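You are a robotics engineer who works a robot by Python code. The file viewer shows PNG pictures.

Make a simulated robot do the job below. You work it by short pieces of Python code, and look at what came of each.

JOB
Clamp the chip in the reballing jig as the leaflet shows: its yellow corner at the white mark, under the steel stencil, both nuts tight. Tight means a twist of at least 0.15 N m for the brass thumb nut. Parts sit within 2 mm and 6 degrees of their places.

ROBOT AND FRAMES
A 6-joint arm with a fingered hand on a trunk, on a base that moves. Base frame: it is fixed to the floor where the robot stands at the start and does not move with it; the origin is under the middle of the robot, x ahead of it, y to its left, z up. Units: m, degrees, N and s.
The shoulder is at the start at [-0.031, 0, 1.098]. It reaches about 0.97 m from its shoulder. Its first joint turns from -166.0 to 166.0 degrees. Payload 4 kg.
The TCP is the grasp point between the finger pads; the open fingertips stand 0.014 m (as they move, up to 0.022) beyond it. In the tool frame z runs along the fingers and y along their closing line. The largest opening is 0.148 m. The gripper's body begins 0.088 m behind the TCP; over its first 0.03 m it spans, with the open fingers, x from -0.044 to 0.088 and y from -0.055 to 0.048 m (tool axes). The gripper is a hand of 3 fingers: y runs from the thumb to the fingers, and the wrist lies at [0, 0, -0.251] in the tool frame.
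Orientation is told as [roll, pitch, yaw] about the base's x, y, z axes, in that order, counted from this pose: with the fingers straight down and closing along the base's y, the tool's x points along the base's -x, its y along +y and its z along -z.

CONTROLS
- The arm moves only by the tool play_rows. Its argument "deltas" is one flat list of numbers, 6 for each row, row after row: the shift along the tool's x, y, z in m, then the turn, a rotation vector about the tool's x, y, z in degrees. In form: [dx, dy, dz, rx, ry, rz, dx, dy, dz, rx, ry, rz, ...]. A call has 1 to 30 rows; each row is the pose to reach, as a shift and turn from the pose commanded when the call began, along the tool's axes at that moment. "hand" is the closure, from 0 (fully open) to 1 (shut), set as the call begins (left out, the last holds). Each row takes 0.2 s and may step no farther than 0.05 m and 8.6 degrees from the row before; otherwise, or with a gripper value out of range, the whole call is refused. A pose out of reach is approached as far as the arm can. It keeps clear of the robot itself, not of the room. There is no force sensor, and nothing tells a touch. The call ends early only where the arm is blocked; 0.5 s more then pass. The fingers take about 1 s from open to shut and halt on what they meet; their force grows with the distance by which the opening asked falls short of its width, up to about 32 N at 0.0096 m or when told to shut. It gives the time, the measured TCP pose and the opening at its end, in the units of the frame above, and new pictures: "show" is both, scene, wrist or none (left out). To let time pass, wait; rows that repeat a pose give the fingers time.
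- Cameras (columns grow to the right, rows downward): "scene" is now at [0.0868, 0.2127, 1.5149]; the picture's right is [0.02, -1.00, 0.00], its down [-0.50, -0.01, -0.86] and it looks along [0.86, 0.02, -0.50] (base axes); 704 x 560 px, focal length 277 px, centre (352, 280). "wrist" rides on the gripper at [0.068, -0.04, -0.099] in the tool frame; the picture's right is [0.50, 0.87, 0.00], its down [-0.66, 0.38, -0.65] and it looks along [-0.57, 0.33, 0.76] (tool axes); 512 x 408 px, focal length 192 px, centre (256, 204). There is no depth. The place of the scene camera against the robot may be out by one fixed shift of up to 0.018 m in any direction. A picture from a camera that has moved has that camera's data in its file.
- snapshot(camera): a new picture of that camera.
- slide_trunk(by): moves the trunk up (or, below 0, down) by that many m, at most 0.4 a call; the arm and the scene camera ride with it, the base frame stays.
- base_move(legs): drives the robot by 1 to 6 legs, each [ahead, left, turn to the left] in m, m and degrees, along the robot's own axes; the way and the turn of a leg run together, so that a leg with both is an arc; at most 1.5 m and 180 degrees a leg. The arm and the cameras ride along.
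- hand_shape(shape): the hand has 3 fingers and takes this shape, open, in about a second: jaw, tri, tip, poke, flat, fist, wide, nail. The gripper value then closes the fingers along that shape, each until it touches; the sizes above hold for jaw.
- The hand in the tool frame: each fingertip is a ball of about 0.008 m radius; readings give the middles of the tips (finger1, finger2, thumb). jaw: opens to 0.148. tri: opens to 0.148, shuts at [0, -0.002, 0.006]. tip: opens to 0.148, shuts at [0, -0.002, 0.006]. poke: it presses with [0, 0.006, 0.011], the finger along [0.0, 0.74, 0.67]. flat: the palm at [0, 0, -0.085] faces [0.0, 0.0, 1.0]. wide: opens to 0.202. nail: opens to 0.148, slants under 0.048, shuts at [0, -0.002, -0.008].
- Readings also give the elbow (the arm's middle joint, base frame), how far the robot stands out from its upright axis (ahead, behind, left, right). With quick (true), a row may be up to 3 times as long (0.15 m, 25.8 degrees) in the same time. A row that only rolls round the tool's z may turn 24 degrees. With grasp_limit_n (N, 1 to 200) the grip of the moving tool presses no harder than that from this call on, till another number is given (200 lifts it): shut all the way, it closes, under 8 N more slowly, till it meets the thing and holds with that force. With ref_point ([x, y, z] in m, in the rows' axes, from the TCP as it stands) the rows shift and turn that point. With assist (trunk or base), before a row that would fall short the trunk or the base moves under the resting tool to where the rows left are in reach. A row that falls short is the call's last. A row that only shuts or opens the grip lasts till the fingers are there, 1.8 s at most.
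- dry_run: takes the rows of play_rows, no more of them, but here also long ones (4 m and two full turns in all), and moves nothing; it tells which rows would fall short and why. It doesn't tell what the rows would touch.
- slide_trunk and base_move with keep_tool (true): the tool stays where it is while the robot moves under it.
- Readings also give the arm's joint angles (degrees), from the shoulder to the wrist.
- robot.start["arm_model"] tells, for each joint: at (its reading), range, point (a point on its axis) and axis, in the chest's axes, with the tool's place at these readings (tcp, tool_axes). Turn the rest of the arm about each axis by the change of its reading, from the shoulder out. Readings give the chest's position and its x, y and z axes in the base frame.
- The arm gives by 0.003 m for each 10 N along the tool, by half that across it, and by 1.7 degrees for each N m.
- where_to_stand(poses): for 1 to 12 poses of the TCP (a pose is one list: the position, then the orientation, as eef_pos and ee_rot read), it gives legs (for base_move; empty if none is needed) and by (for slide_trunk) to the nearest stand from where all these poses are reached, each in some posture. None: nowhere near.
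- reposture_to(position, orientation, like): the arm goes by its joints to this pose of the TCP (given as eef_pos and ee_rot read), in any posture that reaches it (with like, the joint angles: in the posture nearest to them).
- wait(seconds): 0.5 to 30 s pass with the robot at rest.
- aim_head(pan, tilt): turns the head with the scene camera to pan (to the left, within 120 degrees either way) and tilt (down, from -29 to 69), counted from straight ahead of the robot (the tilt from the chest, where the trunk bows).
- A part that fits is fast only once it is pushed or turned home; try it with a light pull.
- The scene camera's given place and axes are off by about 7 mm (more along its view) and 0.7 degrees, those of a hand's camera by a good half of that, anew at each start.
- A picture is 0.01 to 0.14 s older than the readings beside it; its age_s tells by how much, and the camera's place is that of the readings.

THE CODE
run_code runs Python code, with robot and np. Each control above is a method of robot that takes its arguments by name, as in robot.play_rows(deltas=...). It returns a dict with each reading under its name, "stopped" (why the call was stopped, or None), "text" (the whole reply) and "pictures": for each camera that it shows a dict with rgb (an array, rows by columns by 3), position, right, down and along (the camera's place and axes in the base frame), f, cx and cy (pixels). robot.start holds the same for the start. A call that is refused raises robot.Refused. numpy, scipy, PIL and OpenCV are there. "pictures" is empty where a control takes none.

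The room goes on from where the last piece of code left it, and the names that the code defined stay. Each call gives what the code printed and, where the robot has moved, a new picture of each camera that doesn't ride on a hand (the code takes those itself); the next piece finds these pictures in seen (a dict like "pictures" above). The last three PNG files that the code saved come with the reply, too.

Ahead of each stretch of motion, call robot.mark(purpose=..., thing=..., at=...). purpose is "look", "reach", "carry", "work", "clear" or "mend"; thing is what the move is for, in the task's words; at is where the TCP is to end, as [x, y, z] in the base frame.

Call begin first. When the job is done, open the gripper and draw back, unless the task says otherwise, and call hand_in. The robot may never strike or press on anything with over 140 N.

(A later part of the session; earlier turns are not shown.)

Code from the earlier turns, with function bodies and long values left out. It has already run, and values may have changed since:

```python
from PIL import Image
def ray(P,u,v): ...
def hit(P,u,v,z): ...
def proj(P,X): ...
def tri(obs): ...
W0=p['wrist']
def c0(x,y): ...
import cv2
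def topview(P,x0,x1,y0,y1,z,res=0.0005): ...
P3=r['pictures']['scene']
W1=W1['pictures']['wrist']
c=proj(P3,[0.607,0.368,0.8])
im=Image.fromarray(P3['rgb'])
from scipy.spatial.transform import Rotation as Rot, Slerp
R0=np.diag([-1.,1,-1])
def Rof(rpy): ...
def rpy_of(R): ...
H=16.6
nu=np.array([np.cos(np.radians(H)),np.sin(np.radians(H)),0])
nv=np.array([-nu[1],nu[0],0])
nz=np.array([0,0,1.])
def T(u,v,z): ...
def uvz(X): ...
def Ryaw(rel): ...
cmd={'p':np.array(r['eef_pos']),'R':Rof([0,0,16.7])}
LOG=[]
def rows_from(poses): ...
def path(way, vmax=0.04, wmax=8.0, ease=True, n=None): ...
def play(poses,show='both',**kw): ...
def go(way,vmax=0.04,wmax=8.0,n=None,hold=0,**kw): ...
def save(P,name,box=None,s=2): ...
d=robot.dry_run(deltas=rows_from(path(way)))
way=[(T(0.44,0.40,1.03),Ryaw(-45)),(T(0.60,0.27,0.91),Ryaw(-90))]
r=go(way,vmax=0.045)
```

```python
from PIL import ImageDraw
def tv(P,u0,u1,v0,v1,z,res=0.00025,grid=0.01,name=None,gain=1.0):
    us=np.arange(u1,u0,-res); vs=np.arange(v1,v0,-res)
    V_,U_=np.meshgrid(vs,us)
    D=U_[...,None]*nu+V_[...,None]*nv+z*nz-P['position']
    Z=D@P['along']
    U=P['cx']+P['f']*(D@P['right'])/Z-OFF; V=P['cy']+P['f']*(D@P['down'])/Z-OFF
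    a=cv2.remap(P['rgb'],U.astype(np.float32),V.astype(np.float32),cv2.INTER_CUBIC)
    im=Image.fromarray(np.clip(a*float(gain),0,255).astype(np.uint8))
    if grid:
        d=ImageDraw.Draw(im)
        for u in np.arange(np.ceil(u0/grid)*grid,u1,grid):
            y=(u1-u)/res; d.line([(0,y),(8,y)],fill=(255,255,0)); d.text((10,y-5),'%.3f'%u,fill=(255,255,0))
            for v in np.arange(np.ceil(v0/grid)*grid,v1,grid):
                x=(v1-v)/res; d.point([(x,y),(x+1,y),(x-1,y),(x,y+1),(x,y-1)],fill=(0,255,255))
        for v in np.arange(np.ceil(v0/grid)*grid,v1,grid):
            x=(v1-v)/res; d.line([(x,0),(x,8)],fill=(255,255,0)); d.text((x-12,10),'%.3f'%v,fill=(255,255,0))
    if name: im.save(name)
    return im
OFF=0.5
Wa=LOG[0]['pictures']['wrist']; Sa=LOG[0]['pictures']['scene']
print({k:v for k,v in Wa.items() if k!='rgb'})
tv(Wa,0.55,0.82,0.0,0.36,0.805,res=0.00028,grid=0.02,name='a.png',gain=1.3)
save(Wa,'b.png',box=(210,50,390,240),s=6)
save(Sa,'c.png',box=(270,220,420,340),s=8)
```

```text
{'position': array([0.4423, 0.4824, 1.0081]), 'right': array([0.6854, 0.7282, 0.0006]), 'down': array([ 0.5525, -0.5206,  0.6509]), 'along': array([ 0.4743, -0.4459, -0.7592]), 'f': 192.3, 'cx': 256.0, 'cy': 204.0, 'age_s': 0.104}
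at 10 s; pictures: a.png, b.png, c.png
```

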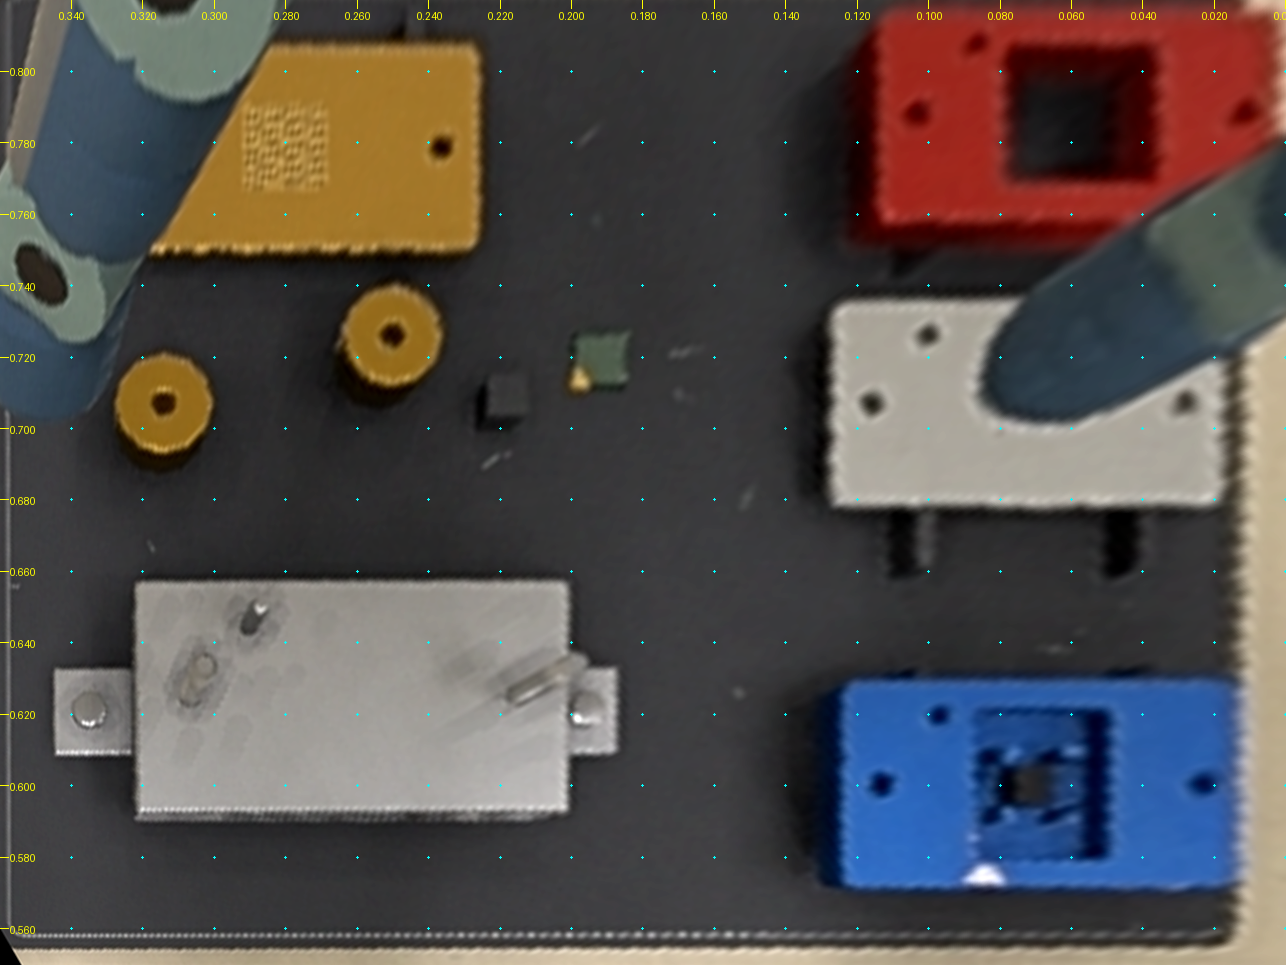

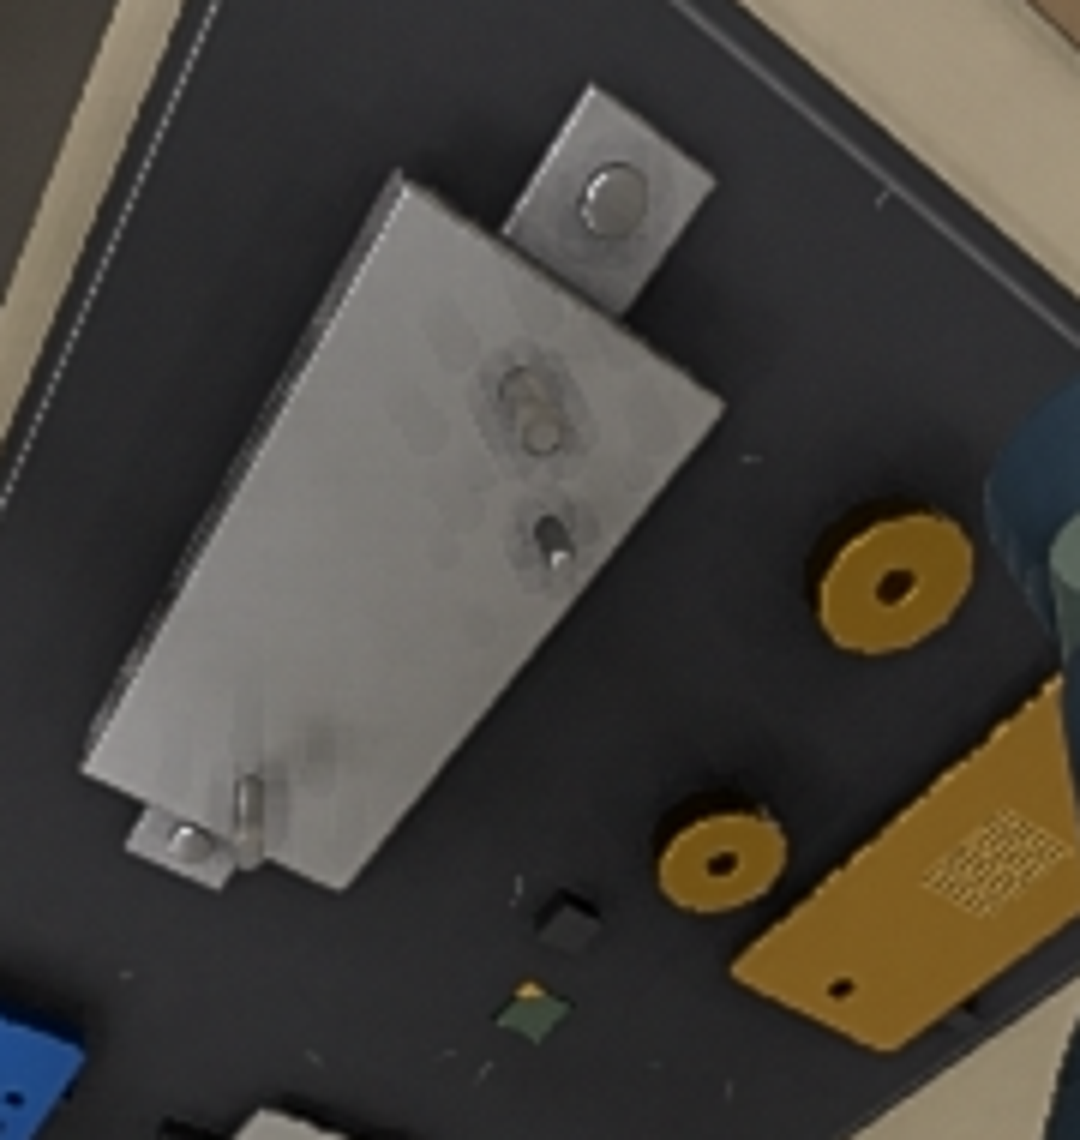

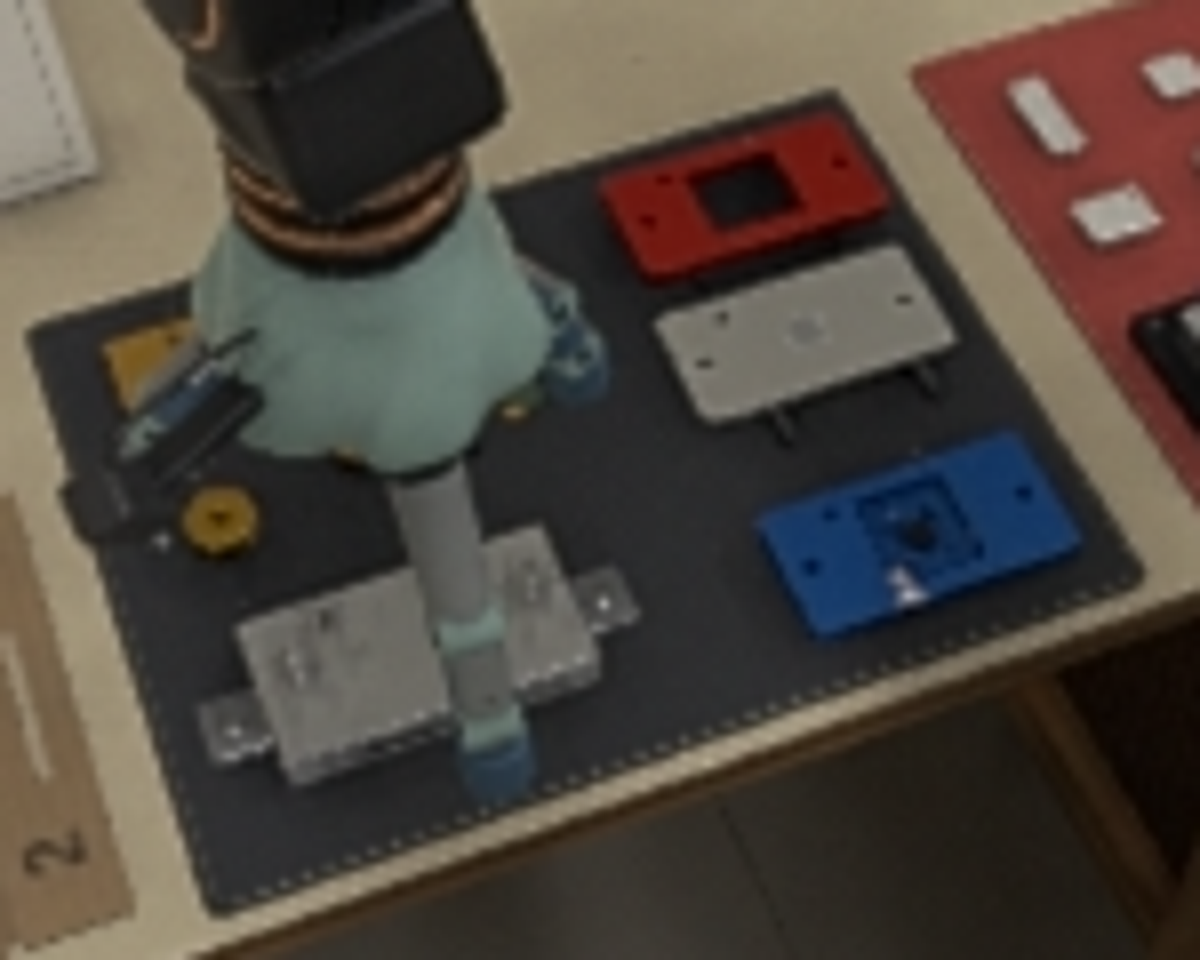

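```python
r=go([(T(0.605,0.14,0.885),Ryaw(-90))],vmax=0.045)
Wb=r['pictures']['wrist']
save(Wb,'w.png',s=2.5)
tv(Wb,0.55,0.82,0.0,0.36,0.805,res=0.00028,grid=0.02,name='a.png',gain=1.3)
```

```text
# 1 t 11.2 stopped None | uvz [0.6054 0.1396 0.8834] err(mm) [ 0.4 -0.4 -1.6] rot [0.0, 0.5, -73.3] cmd [  0.    0.  -73.4] grip 0.1476
   tips [[0.0715, 0.0404, 0.0054], [-0.0708, 0.0405, 0.0054], [-0.0001, -0.0822, 0.0058]] q [1.7, 23.8, 0.0, 111.6, 1.0, 35.7, -2.6]
at 11 s; pictures: scene, w.png, a.png
```

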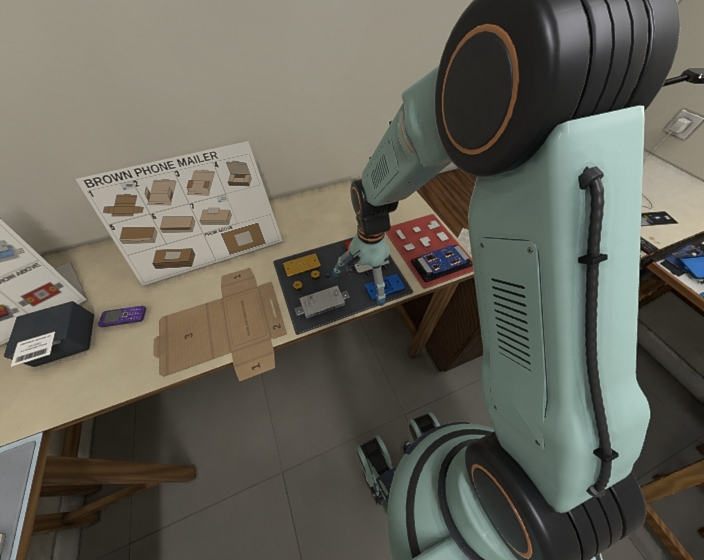

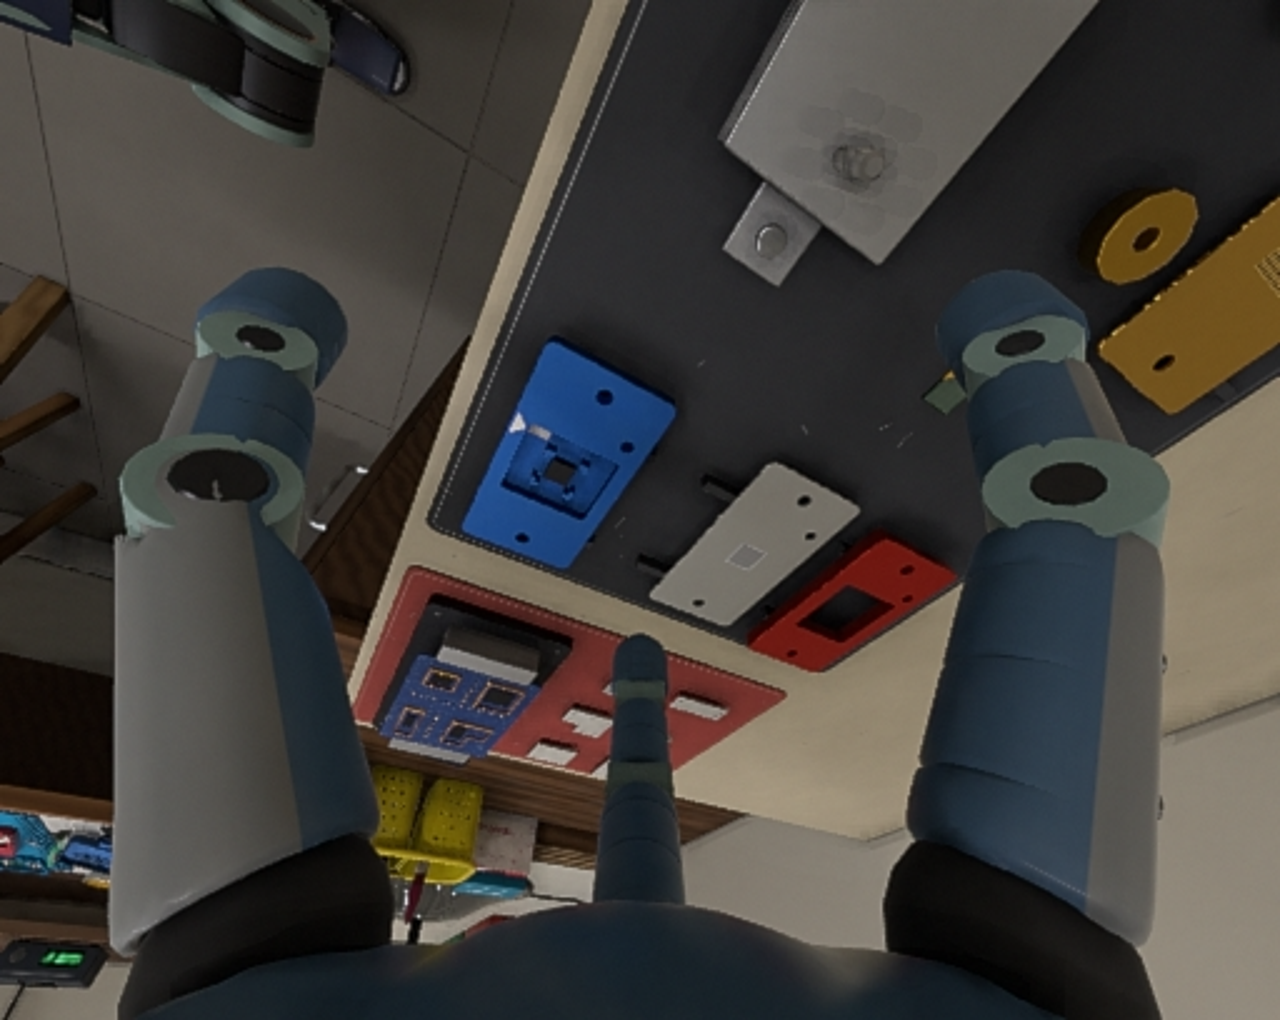

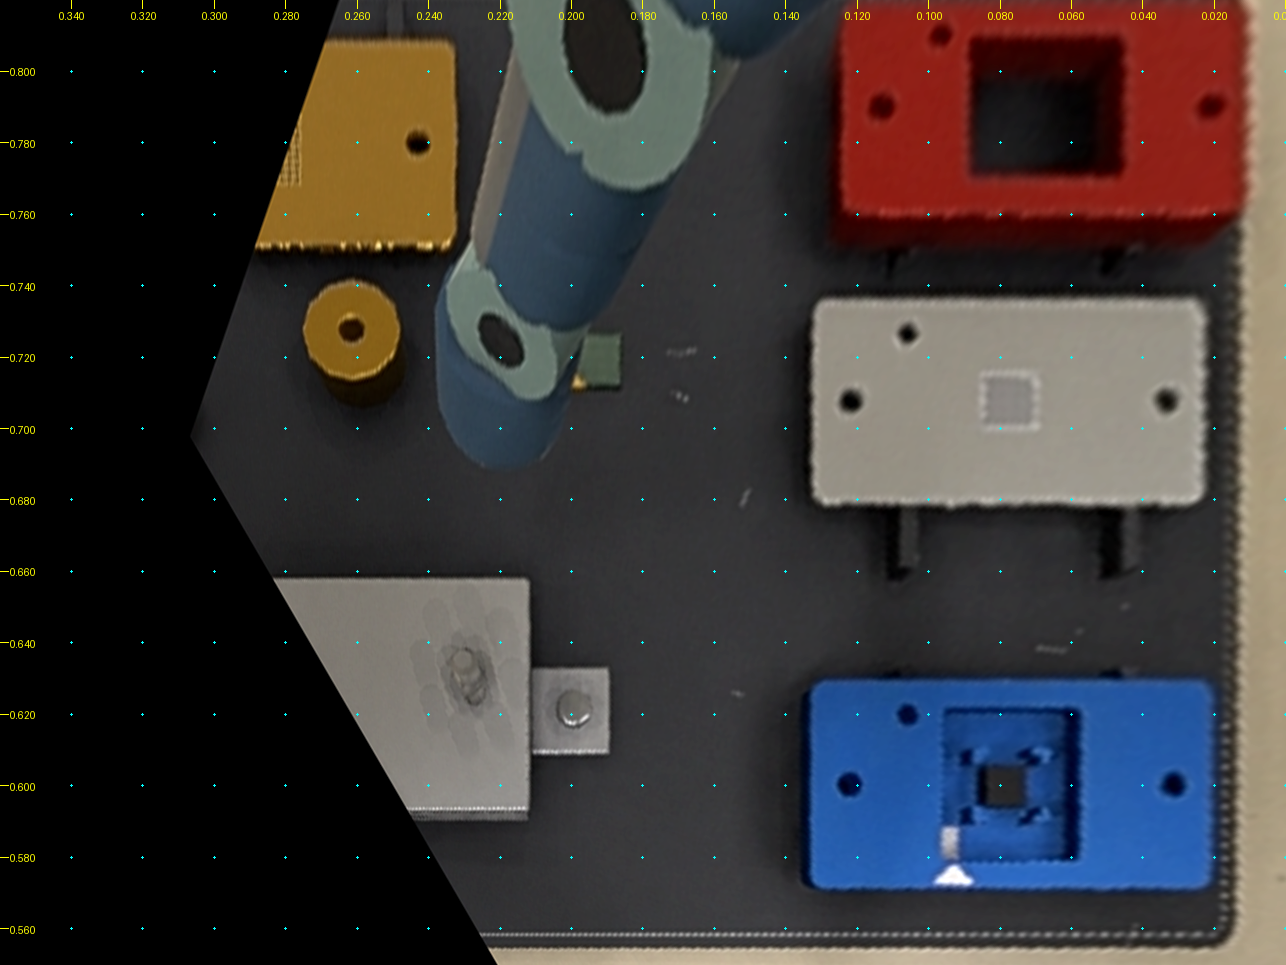

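```python
def rect(P,u0,u1,v0,v1,z,res):
    us=np.arange(u1,u0,-res); vs=np.arange(v1,v0,-res)
    V_,U_=np.meshgrid(vs,us)
    D=U_[...,None]*nu+V_[...,None]*nv+z*nz-P['position']
    Z=D@P['along']
    U=P['cx']+P['f']*(D@P['right'])/Z-OFF; V=P['cy']+P['f']*(D@P['down'])/Z-OFF
    a=cv2.remap(P['rgb'].astype(np.float32),U.astype(np.float32),V.astype(np.float32),cv2.INTER_LINEAR)
    return a,U_,V_
def blob(P,u,v,z,rad=0.0055,dark=True,ch=None):
    for it in range(4):
        a,U_,V_=rect(P,u-rad*1.3,u+rad*1.3,v-rad*1.3,v+rad*1.3,z,0.0001)
        g=a.mean(-1) if ch is None else a[...,ch]
        rr=np.hypot(U_-u,V_-v)
        bg=np.median(g[(rr>rad*0.9)&(rr<rad*1.25)])
        w=(bg-g) if dark else (g-bg)
        w=w*(rr<rad); m=np.percentile(w[rr<rad],97)
        w=np.clip((w/m-0.3)/0.4,0,1)
        u=(w*U_).sum()/w.sum(); v=(w*V_).sum()/w.sum()
    return proj(P,T(u,v,z)),(u,v,2*np.sqrt(w.sum()/np.pi)*0.0001)
F={'blueL':((0.6005,0.113),(0.6005,0.122)),'blueR':((0.6005,0.023),(0.6005,0.0315)),'blueK':((0.62,0.097),(0.62,0.106)),
'steelL':((0.707,0.116),(0.708,0.122)),'steelR':((0.707,0.028),(0.708,0.033)),'steelK':((0.726,0.10),(0.7265,0.106)),
'redL':((0.788,0.103),(0.790,0.113)),'redR':((0.789,0.011),(0.79,0.021)),'redK':((0.808,0.086),(0.81,0.0965)),
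'goldR':((0.779,0.236),(0.78,0.243)),'nut2':((0.726,0.25),(0.7275,0.2615))}
OBS={}
for n,(a,b) in F.items():
    pa,ia=blob(Wa,*a,0.805); pb,ib=blob(Wb,*b,0.805)
    X,res=tri([(Wa,*pa),(Wb,*pb)]); OBS[n]=[(0,pa),(1,pb)]
    print(n,uvz(X),res,round(ib[2],4))
for n,(u,v) in dict(s1=(0.7215,0.169),s2=(0.6805,0.151),s3=(0.626,0.153),s4=(0.7095,0.1695)).items():
    pa,ia=blob(Wa,u,v,0.805,dark=False,rad=0.006); pb,ib=blob(Wb,u,v,0.805,dark=False,rad=0.006)
    X,res=tri([(Wa,*pa),(Wb,*pb)]); OBS[n]=[(0,pa),(1,pb)]
    print(n,uvz(X),res)
save(Wb,'a.png',box=(170,120,290,240),s=10)
save(Wb,'b.png',box=(270,20,390,130),s=10)
```

```text
blueL [0.5976 0.1294 0.8198] [array([-0., -0.]), array([0., 0.])] 0.0065
blueR [0.5976 0.0468 0.8203] [array([-0.1, -0. ]), array([0.1, 0.1])] 0.0063
blueK [0.6155 0.1145 0.8198] [array([-0., -0.]), array([0., 0.])] 0.0055
steelL [0.6999 0.1267 0.8149] [array([-0., -0.]), array([0., 0.])] 0.0057
steelR [0.7002 0.0429 0.8146] [array([-0., -0.]), array([0., 0.])] 0.0059
steelK [0.7184 0.1113 0.8144] [array([-0.1, -0.1]), array([0.1, 0.1])] 0.0049
redL [0.7703 0.1217 0.8208] [array([-0.1, -0.1]), array([0.1, 0.1])] 0.007
redR [0.7697 0.0382 0.8215] [array([-0.1, -0.1]), array([0.1, 0.1])] 0.007
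redK [0.7878 0.1069 0.8213] [array([-0., -0.]), array([0., 0.])] 0.0059
goldR [0.7683 0.2412 0.8147] [array([-0.1, -0. ]), array([0.1, 0. ])] 0.006
nut2 [0.7133 0.2569 0.8209] [array([-0.1, -0. ]), array([0.1, 0. ])] 0.0066
s1 [0.7219 0.1686 0.8045] [array([0., 0.]), array([-0., -0.])]
s2 [0.6799 0.1519 0.806 ] [array([0. , 0.1]), array([-0.1, -0.1])]
s3 [0.6259 0.1537 0.8054] [array([-0.1, -0. ]), array([0.1, 0.1])]
s4 [0.7099 0.169  0.8041] [array([-0.1, -0.1]), array([0.1, 0.1])]
at 11 s; pictures: a.png, b.png
```

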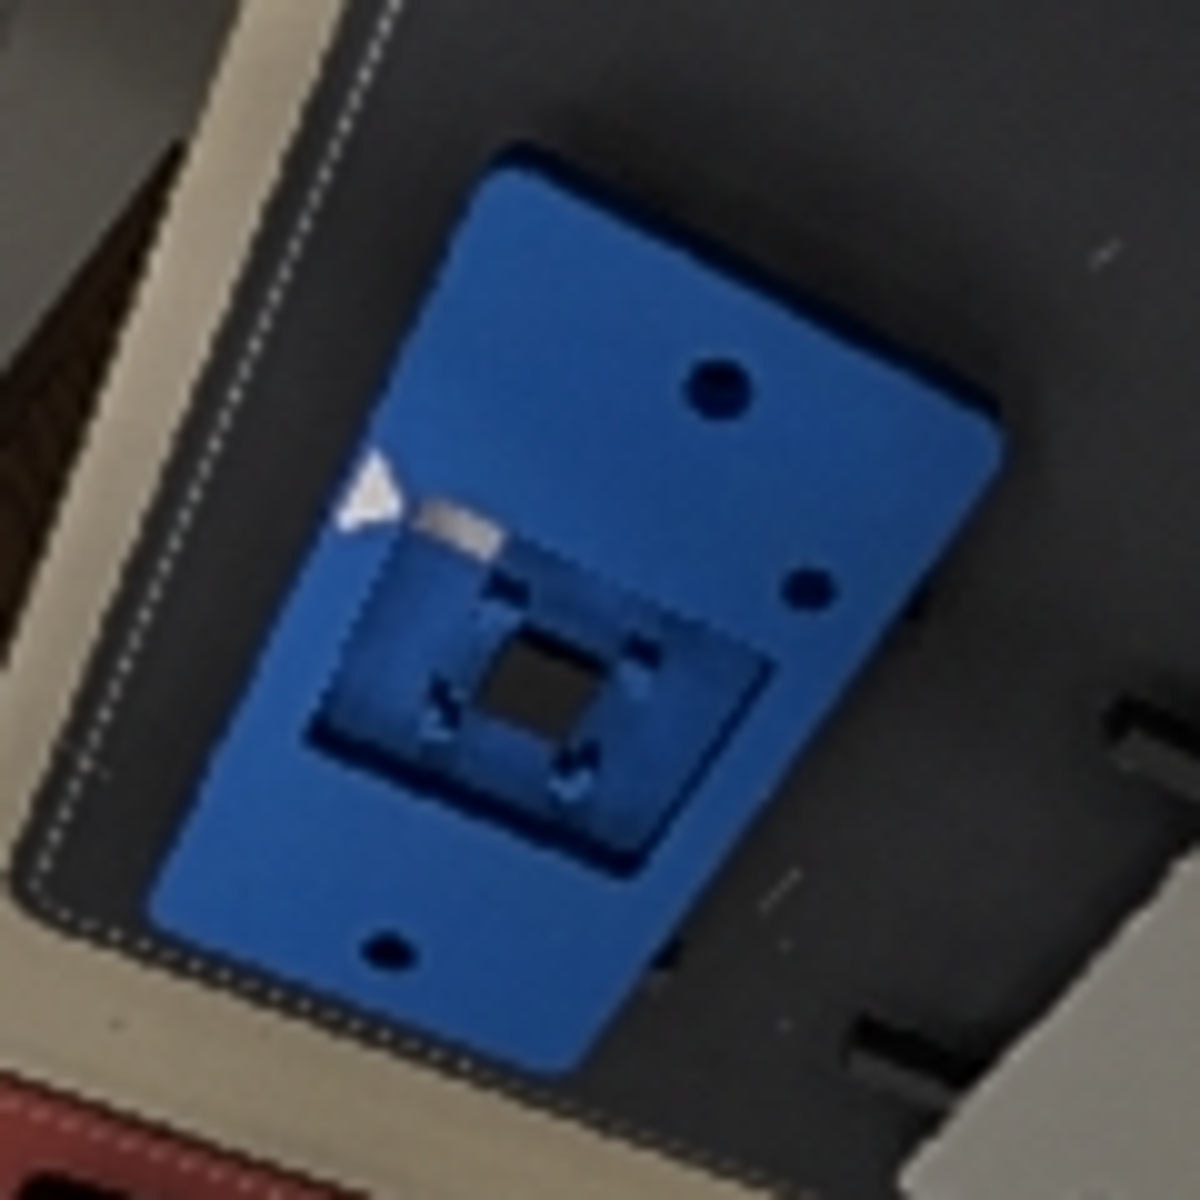

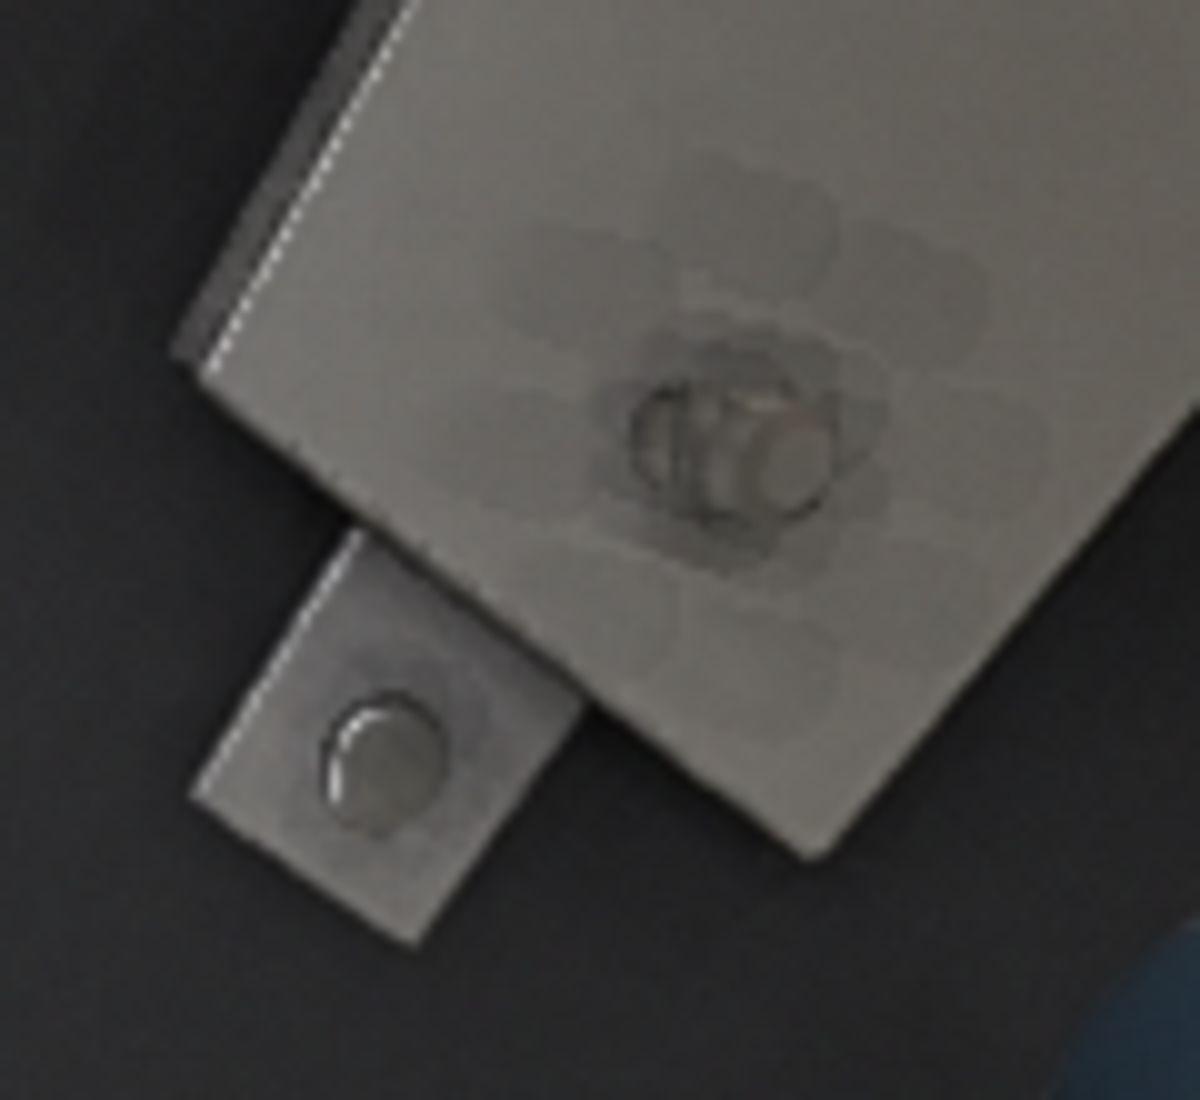

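```python
def camR(P): 
    M=np.stack([P['right'],P['down'],P['along']],1); U,S,Vt=np.linalg.svd(M); return U@Vt
for P,rr,c in [(W0,robot.start,None),(Wa,LOG[0],(T(0.60,0.27,0.91),Ryaw(-90))),(Wb,LOG[1],(T(0.605,0.14,0.885),Ryaw(-90)))]:
    R=Rof(rr['ee_rot']); t=np.array(rr['eef_pos'])
    print('meas',R.T@(P['position']-t),(R.T@camR(P)).T.ravel())
    if c: print('cmd ',c[1].T@(P['position']-c[0]),(c[1].T@camR(P)).T.ravel())
    for f in rr['fingertips']: print('   ',proj(P,t+R@np.array(f)))
im=Image.fromarray(Wb['rgb']).resize((1536,1224),Image.BICUBIC); d=ImageDraw.Draw(im)
R=Rof(LOG[1]['ee_rot']); t=np.array(LOG[1]['eef_pos'])
def draw_ball(d,P,X,rad,s,off=(0,0),col=(255,0,0)):
    a=X-P['position']; D=np.linalg.norm(a); a/=D; e1=np.cross(a,[0.3,0.2,1]);e1/=np.linalg.norm(e1);e2=np.cross(a,e1)
    al=np.arcsin(rad/D)
    pts=[tuple((proj(P,P['position']+a*np.cos(al)+np.sin(al)*(np.cos(k)*e1+np.sin(k)*e2))-off)*s) for k in np.linspace(0,2*np.pi,40)]
    d.line(pts,fill=col)
for f in LOG[1]['fingertips']: draw_ball(d,Wb,t+R@np.array(f),0.008,3)
im.save('a.png')
```

```text
meas [ 0.0683 -0.0401 -0.0975] [ 0.5007  0.8656 -0.0005 -0.6549  0.3784 -0.6542 -0.5661  0.3279  0.7563]
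    [389.7595 130.8644]
    [256.0805 261.0347]
    [123.9865 131.7577]
meas [ 0.0672 -0.0378 -0.0972] [ 0.502   0.8649  0.0005 -0.6533  0.3796 -0.655  -0.5667  0.3285  0.7556]
cmd  [ 0.0659 -0.0383 -0.0981] [ 0.502   0.8649 -0.0006 -0.6567  0.3808 -0.6509 -0.5627  0.3271  0.7591]
    [389.1993 127.0961]
    [254.3605 259.85  ]
    [119.1186 127.5189]
meas [ 0.0696 -0.039  -0.0979] [ 0.5013  0.8653  0.0013 -0.6531  0.3794 -0.6553 -0.5675  0.3276  0.7553]
cmd  [ 0.0682 -0.0387 -0.0969] [ 0.5028  0.8644 -0.003  -0.6582  0.3805 -0.6496 -0.5604  0.3286  0.7603]
    [386.4304 131.4444]
    [254.4985 260.6806]
    [122.1939 131.9791]
at 11 s; pictures: a.png
```

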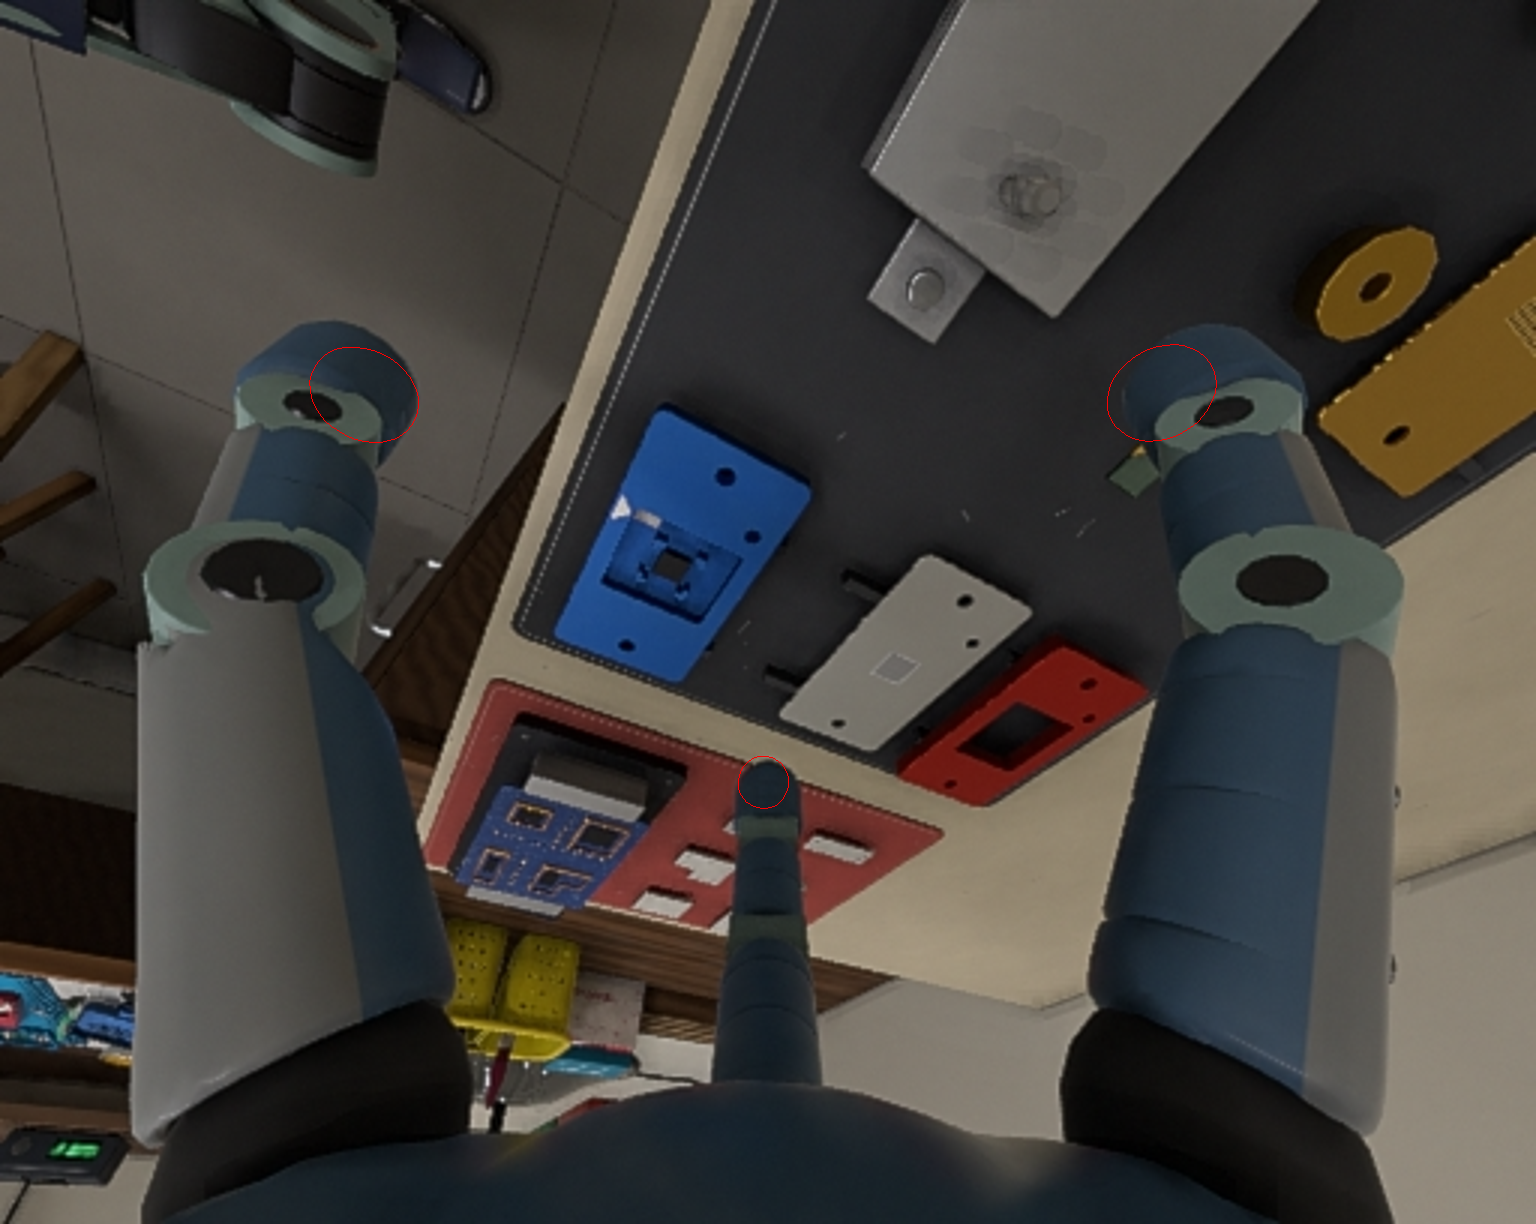

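```python
CT=np.array([0.0684,-0.0395,-0.0986])
_a=np.radians(40.87)
CR=np.stack([[0.5,0.8660,0],[-0.8660*np.cos(_a),0.5*np.cos(_a),-np.sin(_a)],[-0.8660*np.sin(_a),0.5*np.sin(_a),np.cos(_a)]],1)
def toolpose(P):
    R=camR(P)@CR.T; return P['position']-R@CT,R
for P in (W0,Wa,Wb):
    t,R=toolpose(P); print(uvz(t),rpy_of(R))
tv(Wb,0.56,0.64,0.02,0.15,0.820,res=0.0001,grid=0.01,name='a.png',gain=1.6)
tv(Wb,0.65,0.81,0.015,0.15,0.8147,res=0.00013,grid=0.01,name='b.png',gain=1.5)
tv(Wb,0.72,0.81,0.015,0.15,0.821,res=0.0001,grid=0.01,name='c.png',gain=1.8)
```

```text
[0.1859 0.2911 1.0911] [0.019 0.026 0.044]
[0.6012 0.268  0.9091] [ -0.1005   0.2406 -73.2686]
[0.6059 0.1406 0.8828] [ -0.0278   0.3974 -73.2156]
at 11 s; pictures: a.png, b.png, c.png
```

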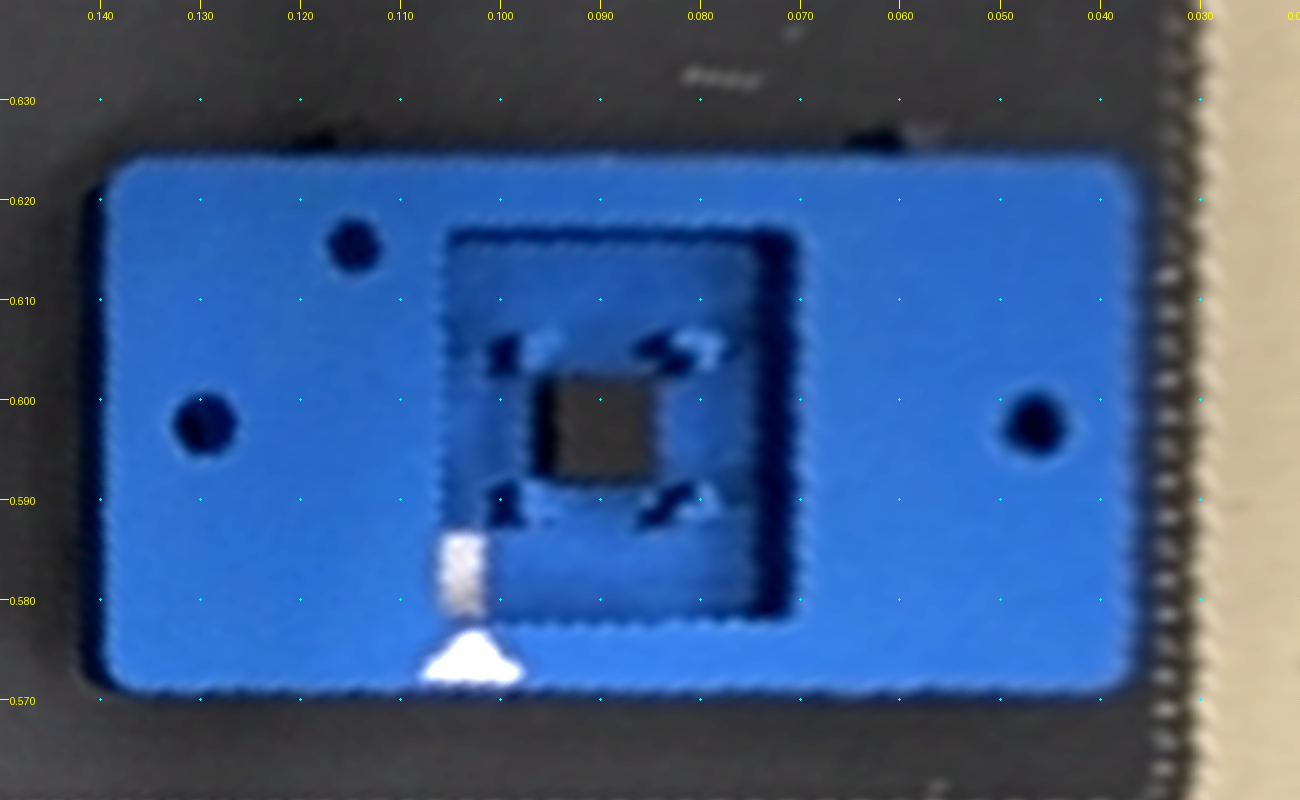

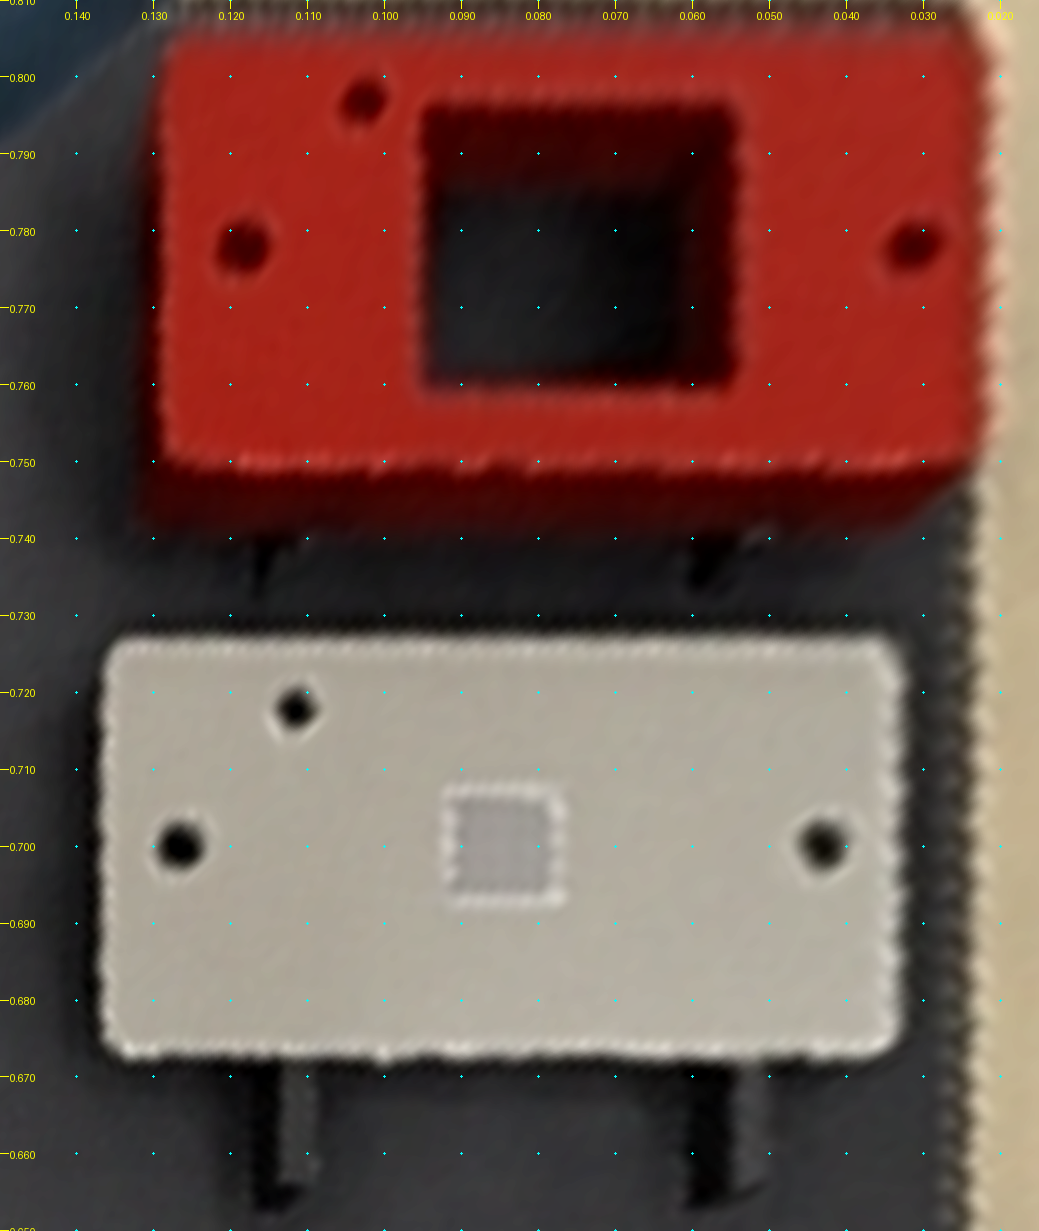

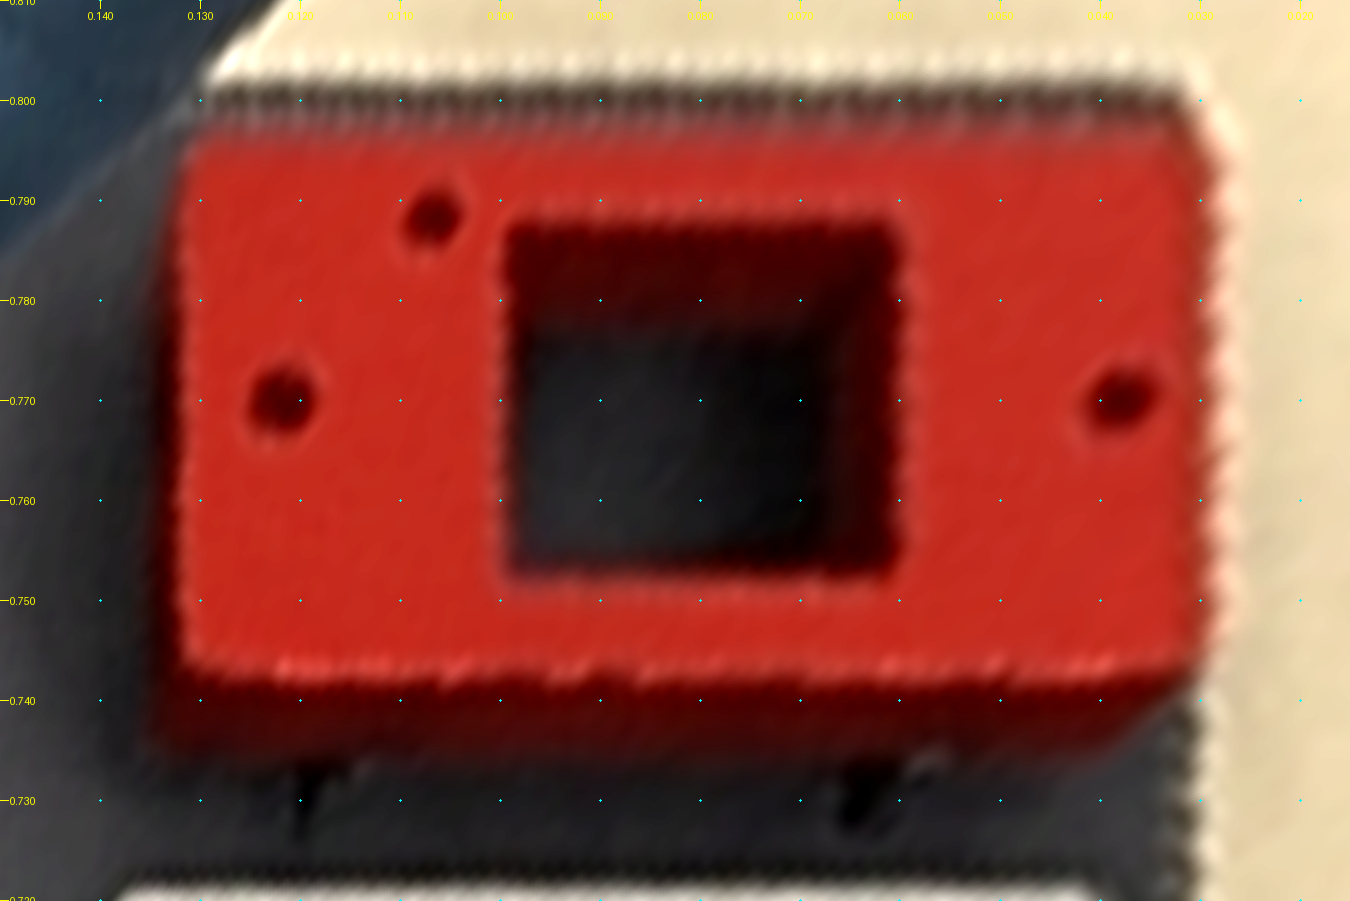

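```python
def rep(P=None):
    if P is None: P=LOG[-1]['pictures']['wrist']
    t,R=toolpose(P)
    e=uvz(t)-uvz(cmd['p']); er=uvz(Rot.from_matrix(R@cmd['R'].T).as_rotvec(degrees=True))
    print('   cam-based TCP',uvz(t),'err mm',np.round(e*1000,2),'rot err(u,v,z)',np.round(er,2))
    return t,R
rep(robot.snapshot(camera='wrist')['pictures']['wrist'])
robot.mark(purpose="reach", thing="blue chip holder", at=list(map(float,T(0.5976,0.068,0.8235))))
r=go([(T(0.5970,0.068,0.848),Ryaw(-120))],hand=0.42)
rep()
Wc=r['pictures']['wrist']
t,R=toolpose(Wc)
im=Image.fromarray(Wc['rgb']).resize((1536,1224),Image.BICUBIC); d=ImageDraw.Draw(im)
for f in r['fingertips']: draw_ball(d,Wc,t+R@np.array(f),0.008,3)
im.save('a.png')
rep(robot.snapshot(camera='wrist')['pictures']['wrist'])
```

```text
cam-based TCP [0.6059 0.1406 0.8828] err mm [ 0.95  0.61 -2.19] rot err(u,v,z) [0.4  0.03 0.18]
# 2 t 12.9 stopped None | uvz [0.5963 0.0689 0.8482] err(mm) [-0.7  0.9  0.2] rot [-0.1, -0.1, -103.5] cmd [   0.     0.  -103.4] grip 0.0843
   tips [[0.0414, 0.0248, 0.0063], [-0.0432, 0.0252, 0.006], [0.0003, -0.0503, 0.006]] q [10.5, 28.1, 0.0, 112.2, 3.2, 31.1, 17.0]
   cam-based TCP [0.5971 0.0694 0.8473] err mm [ 0.06  1.42 -0.75] rot err(u,v,z) [ 0.11  0.14 -0.04]
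   cam-based TCP [0.5971 0.0694 0.8473] err mm [ 0.06  1.42 -0.75] rot err(u,v,z) [ 0.11  0.14 -0.04]
at 13 s; pictures: scene, a.png
```

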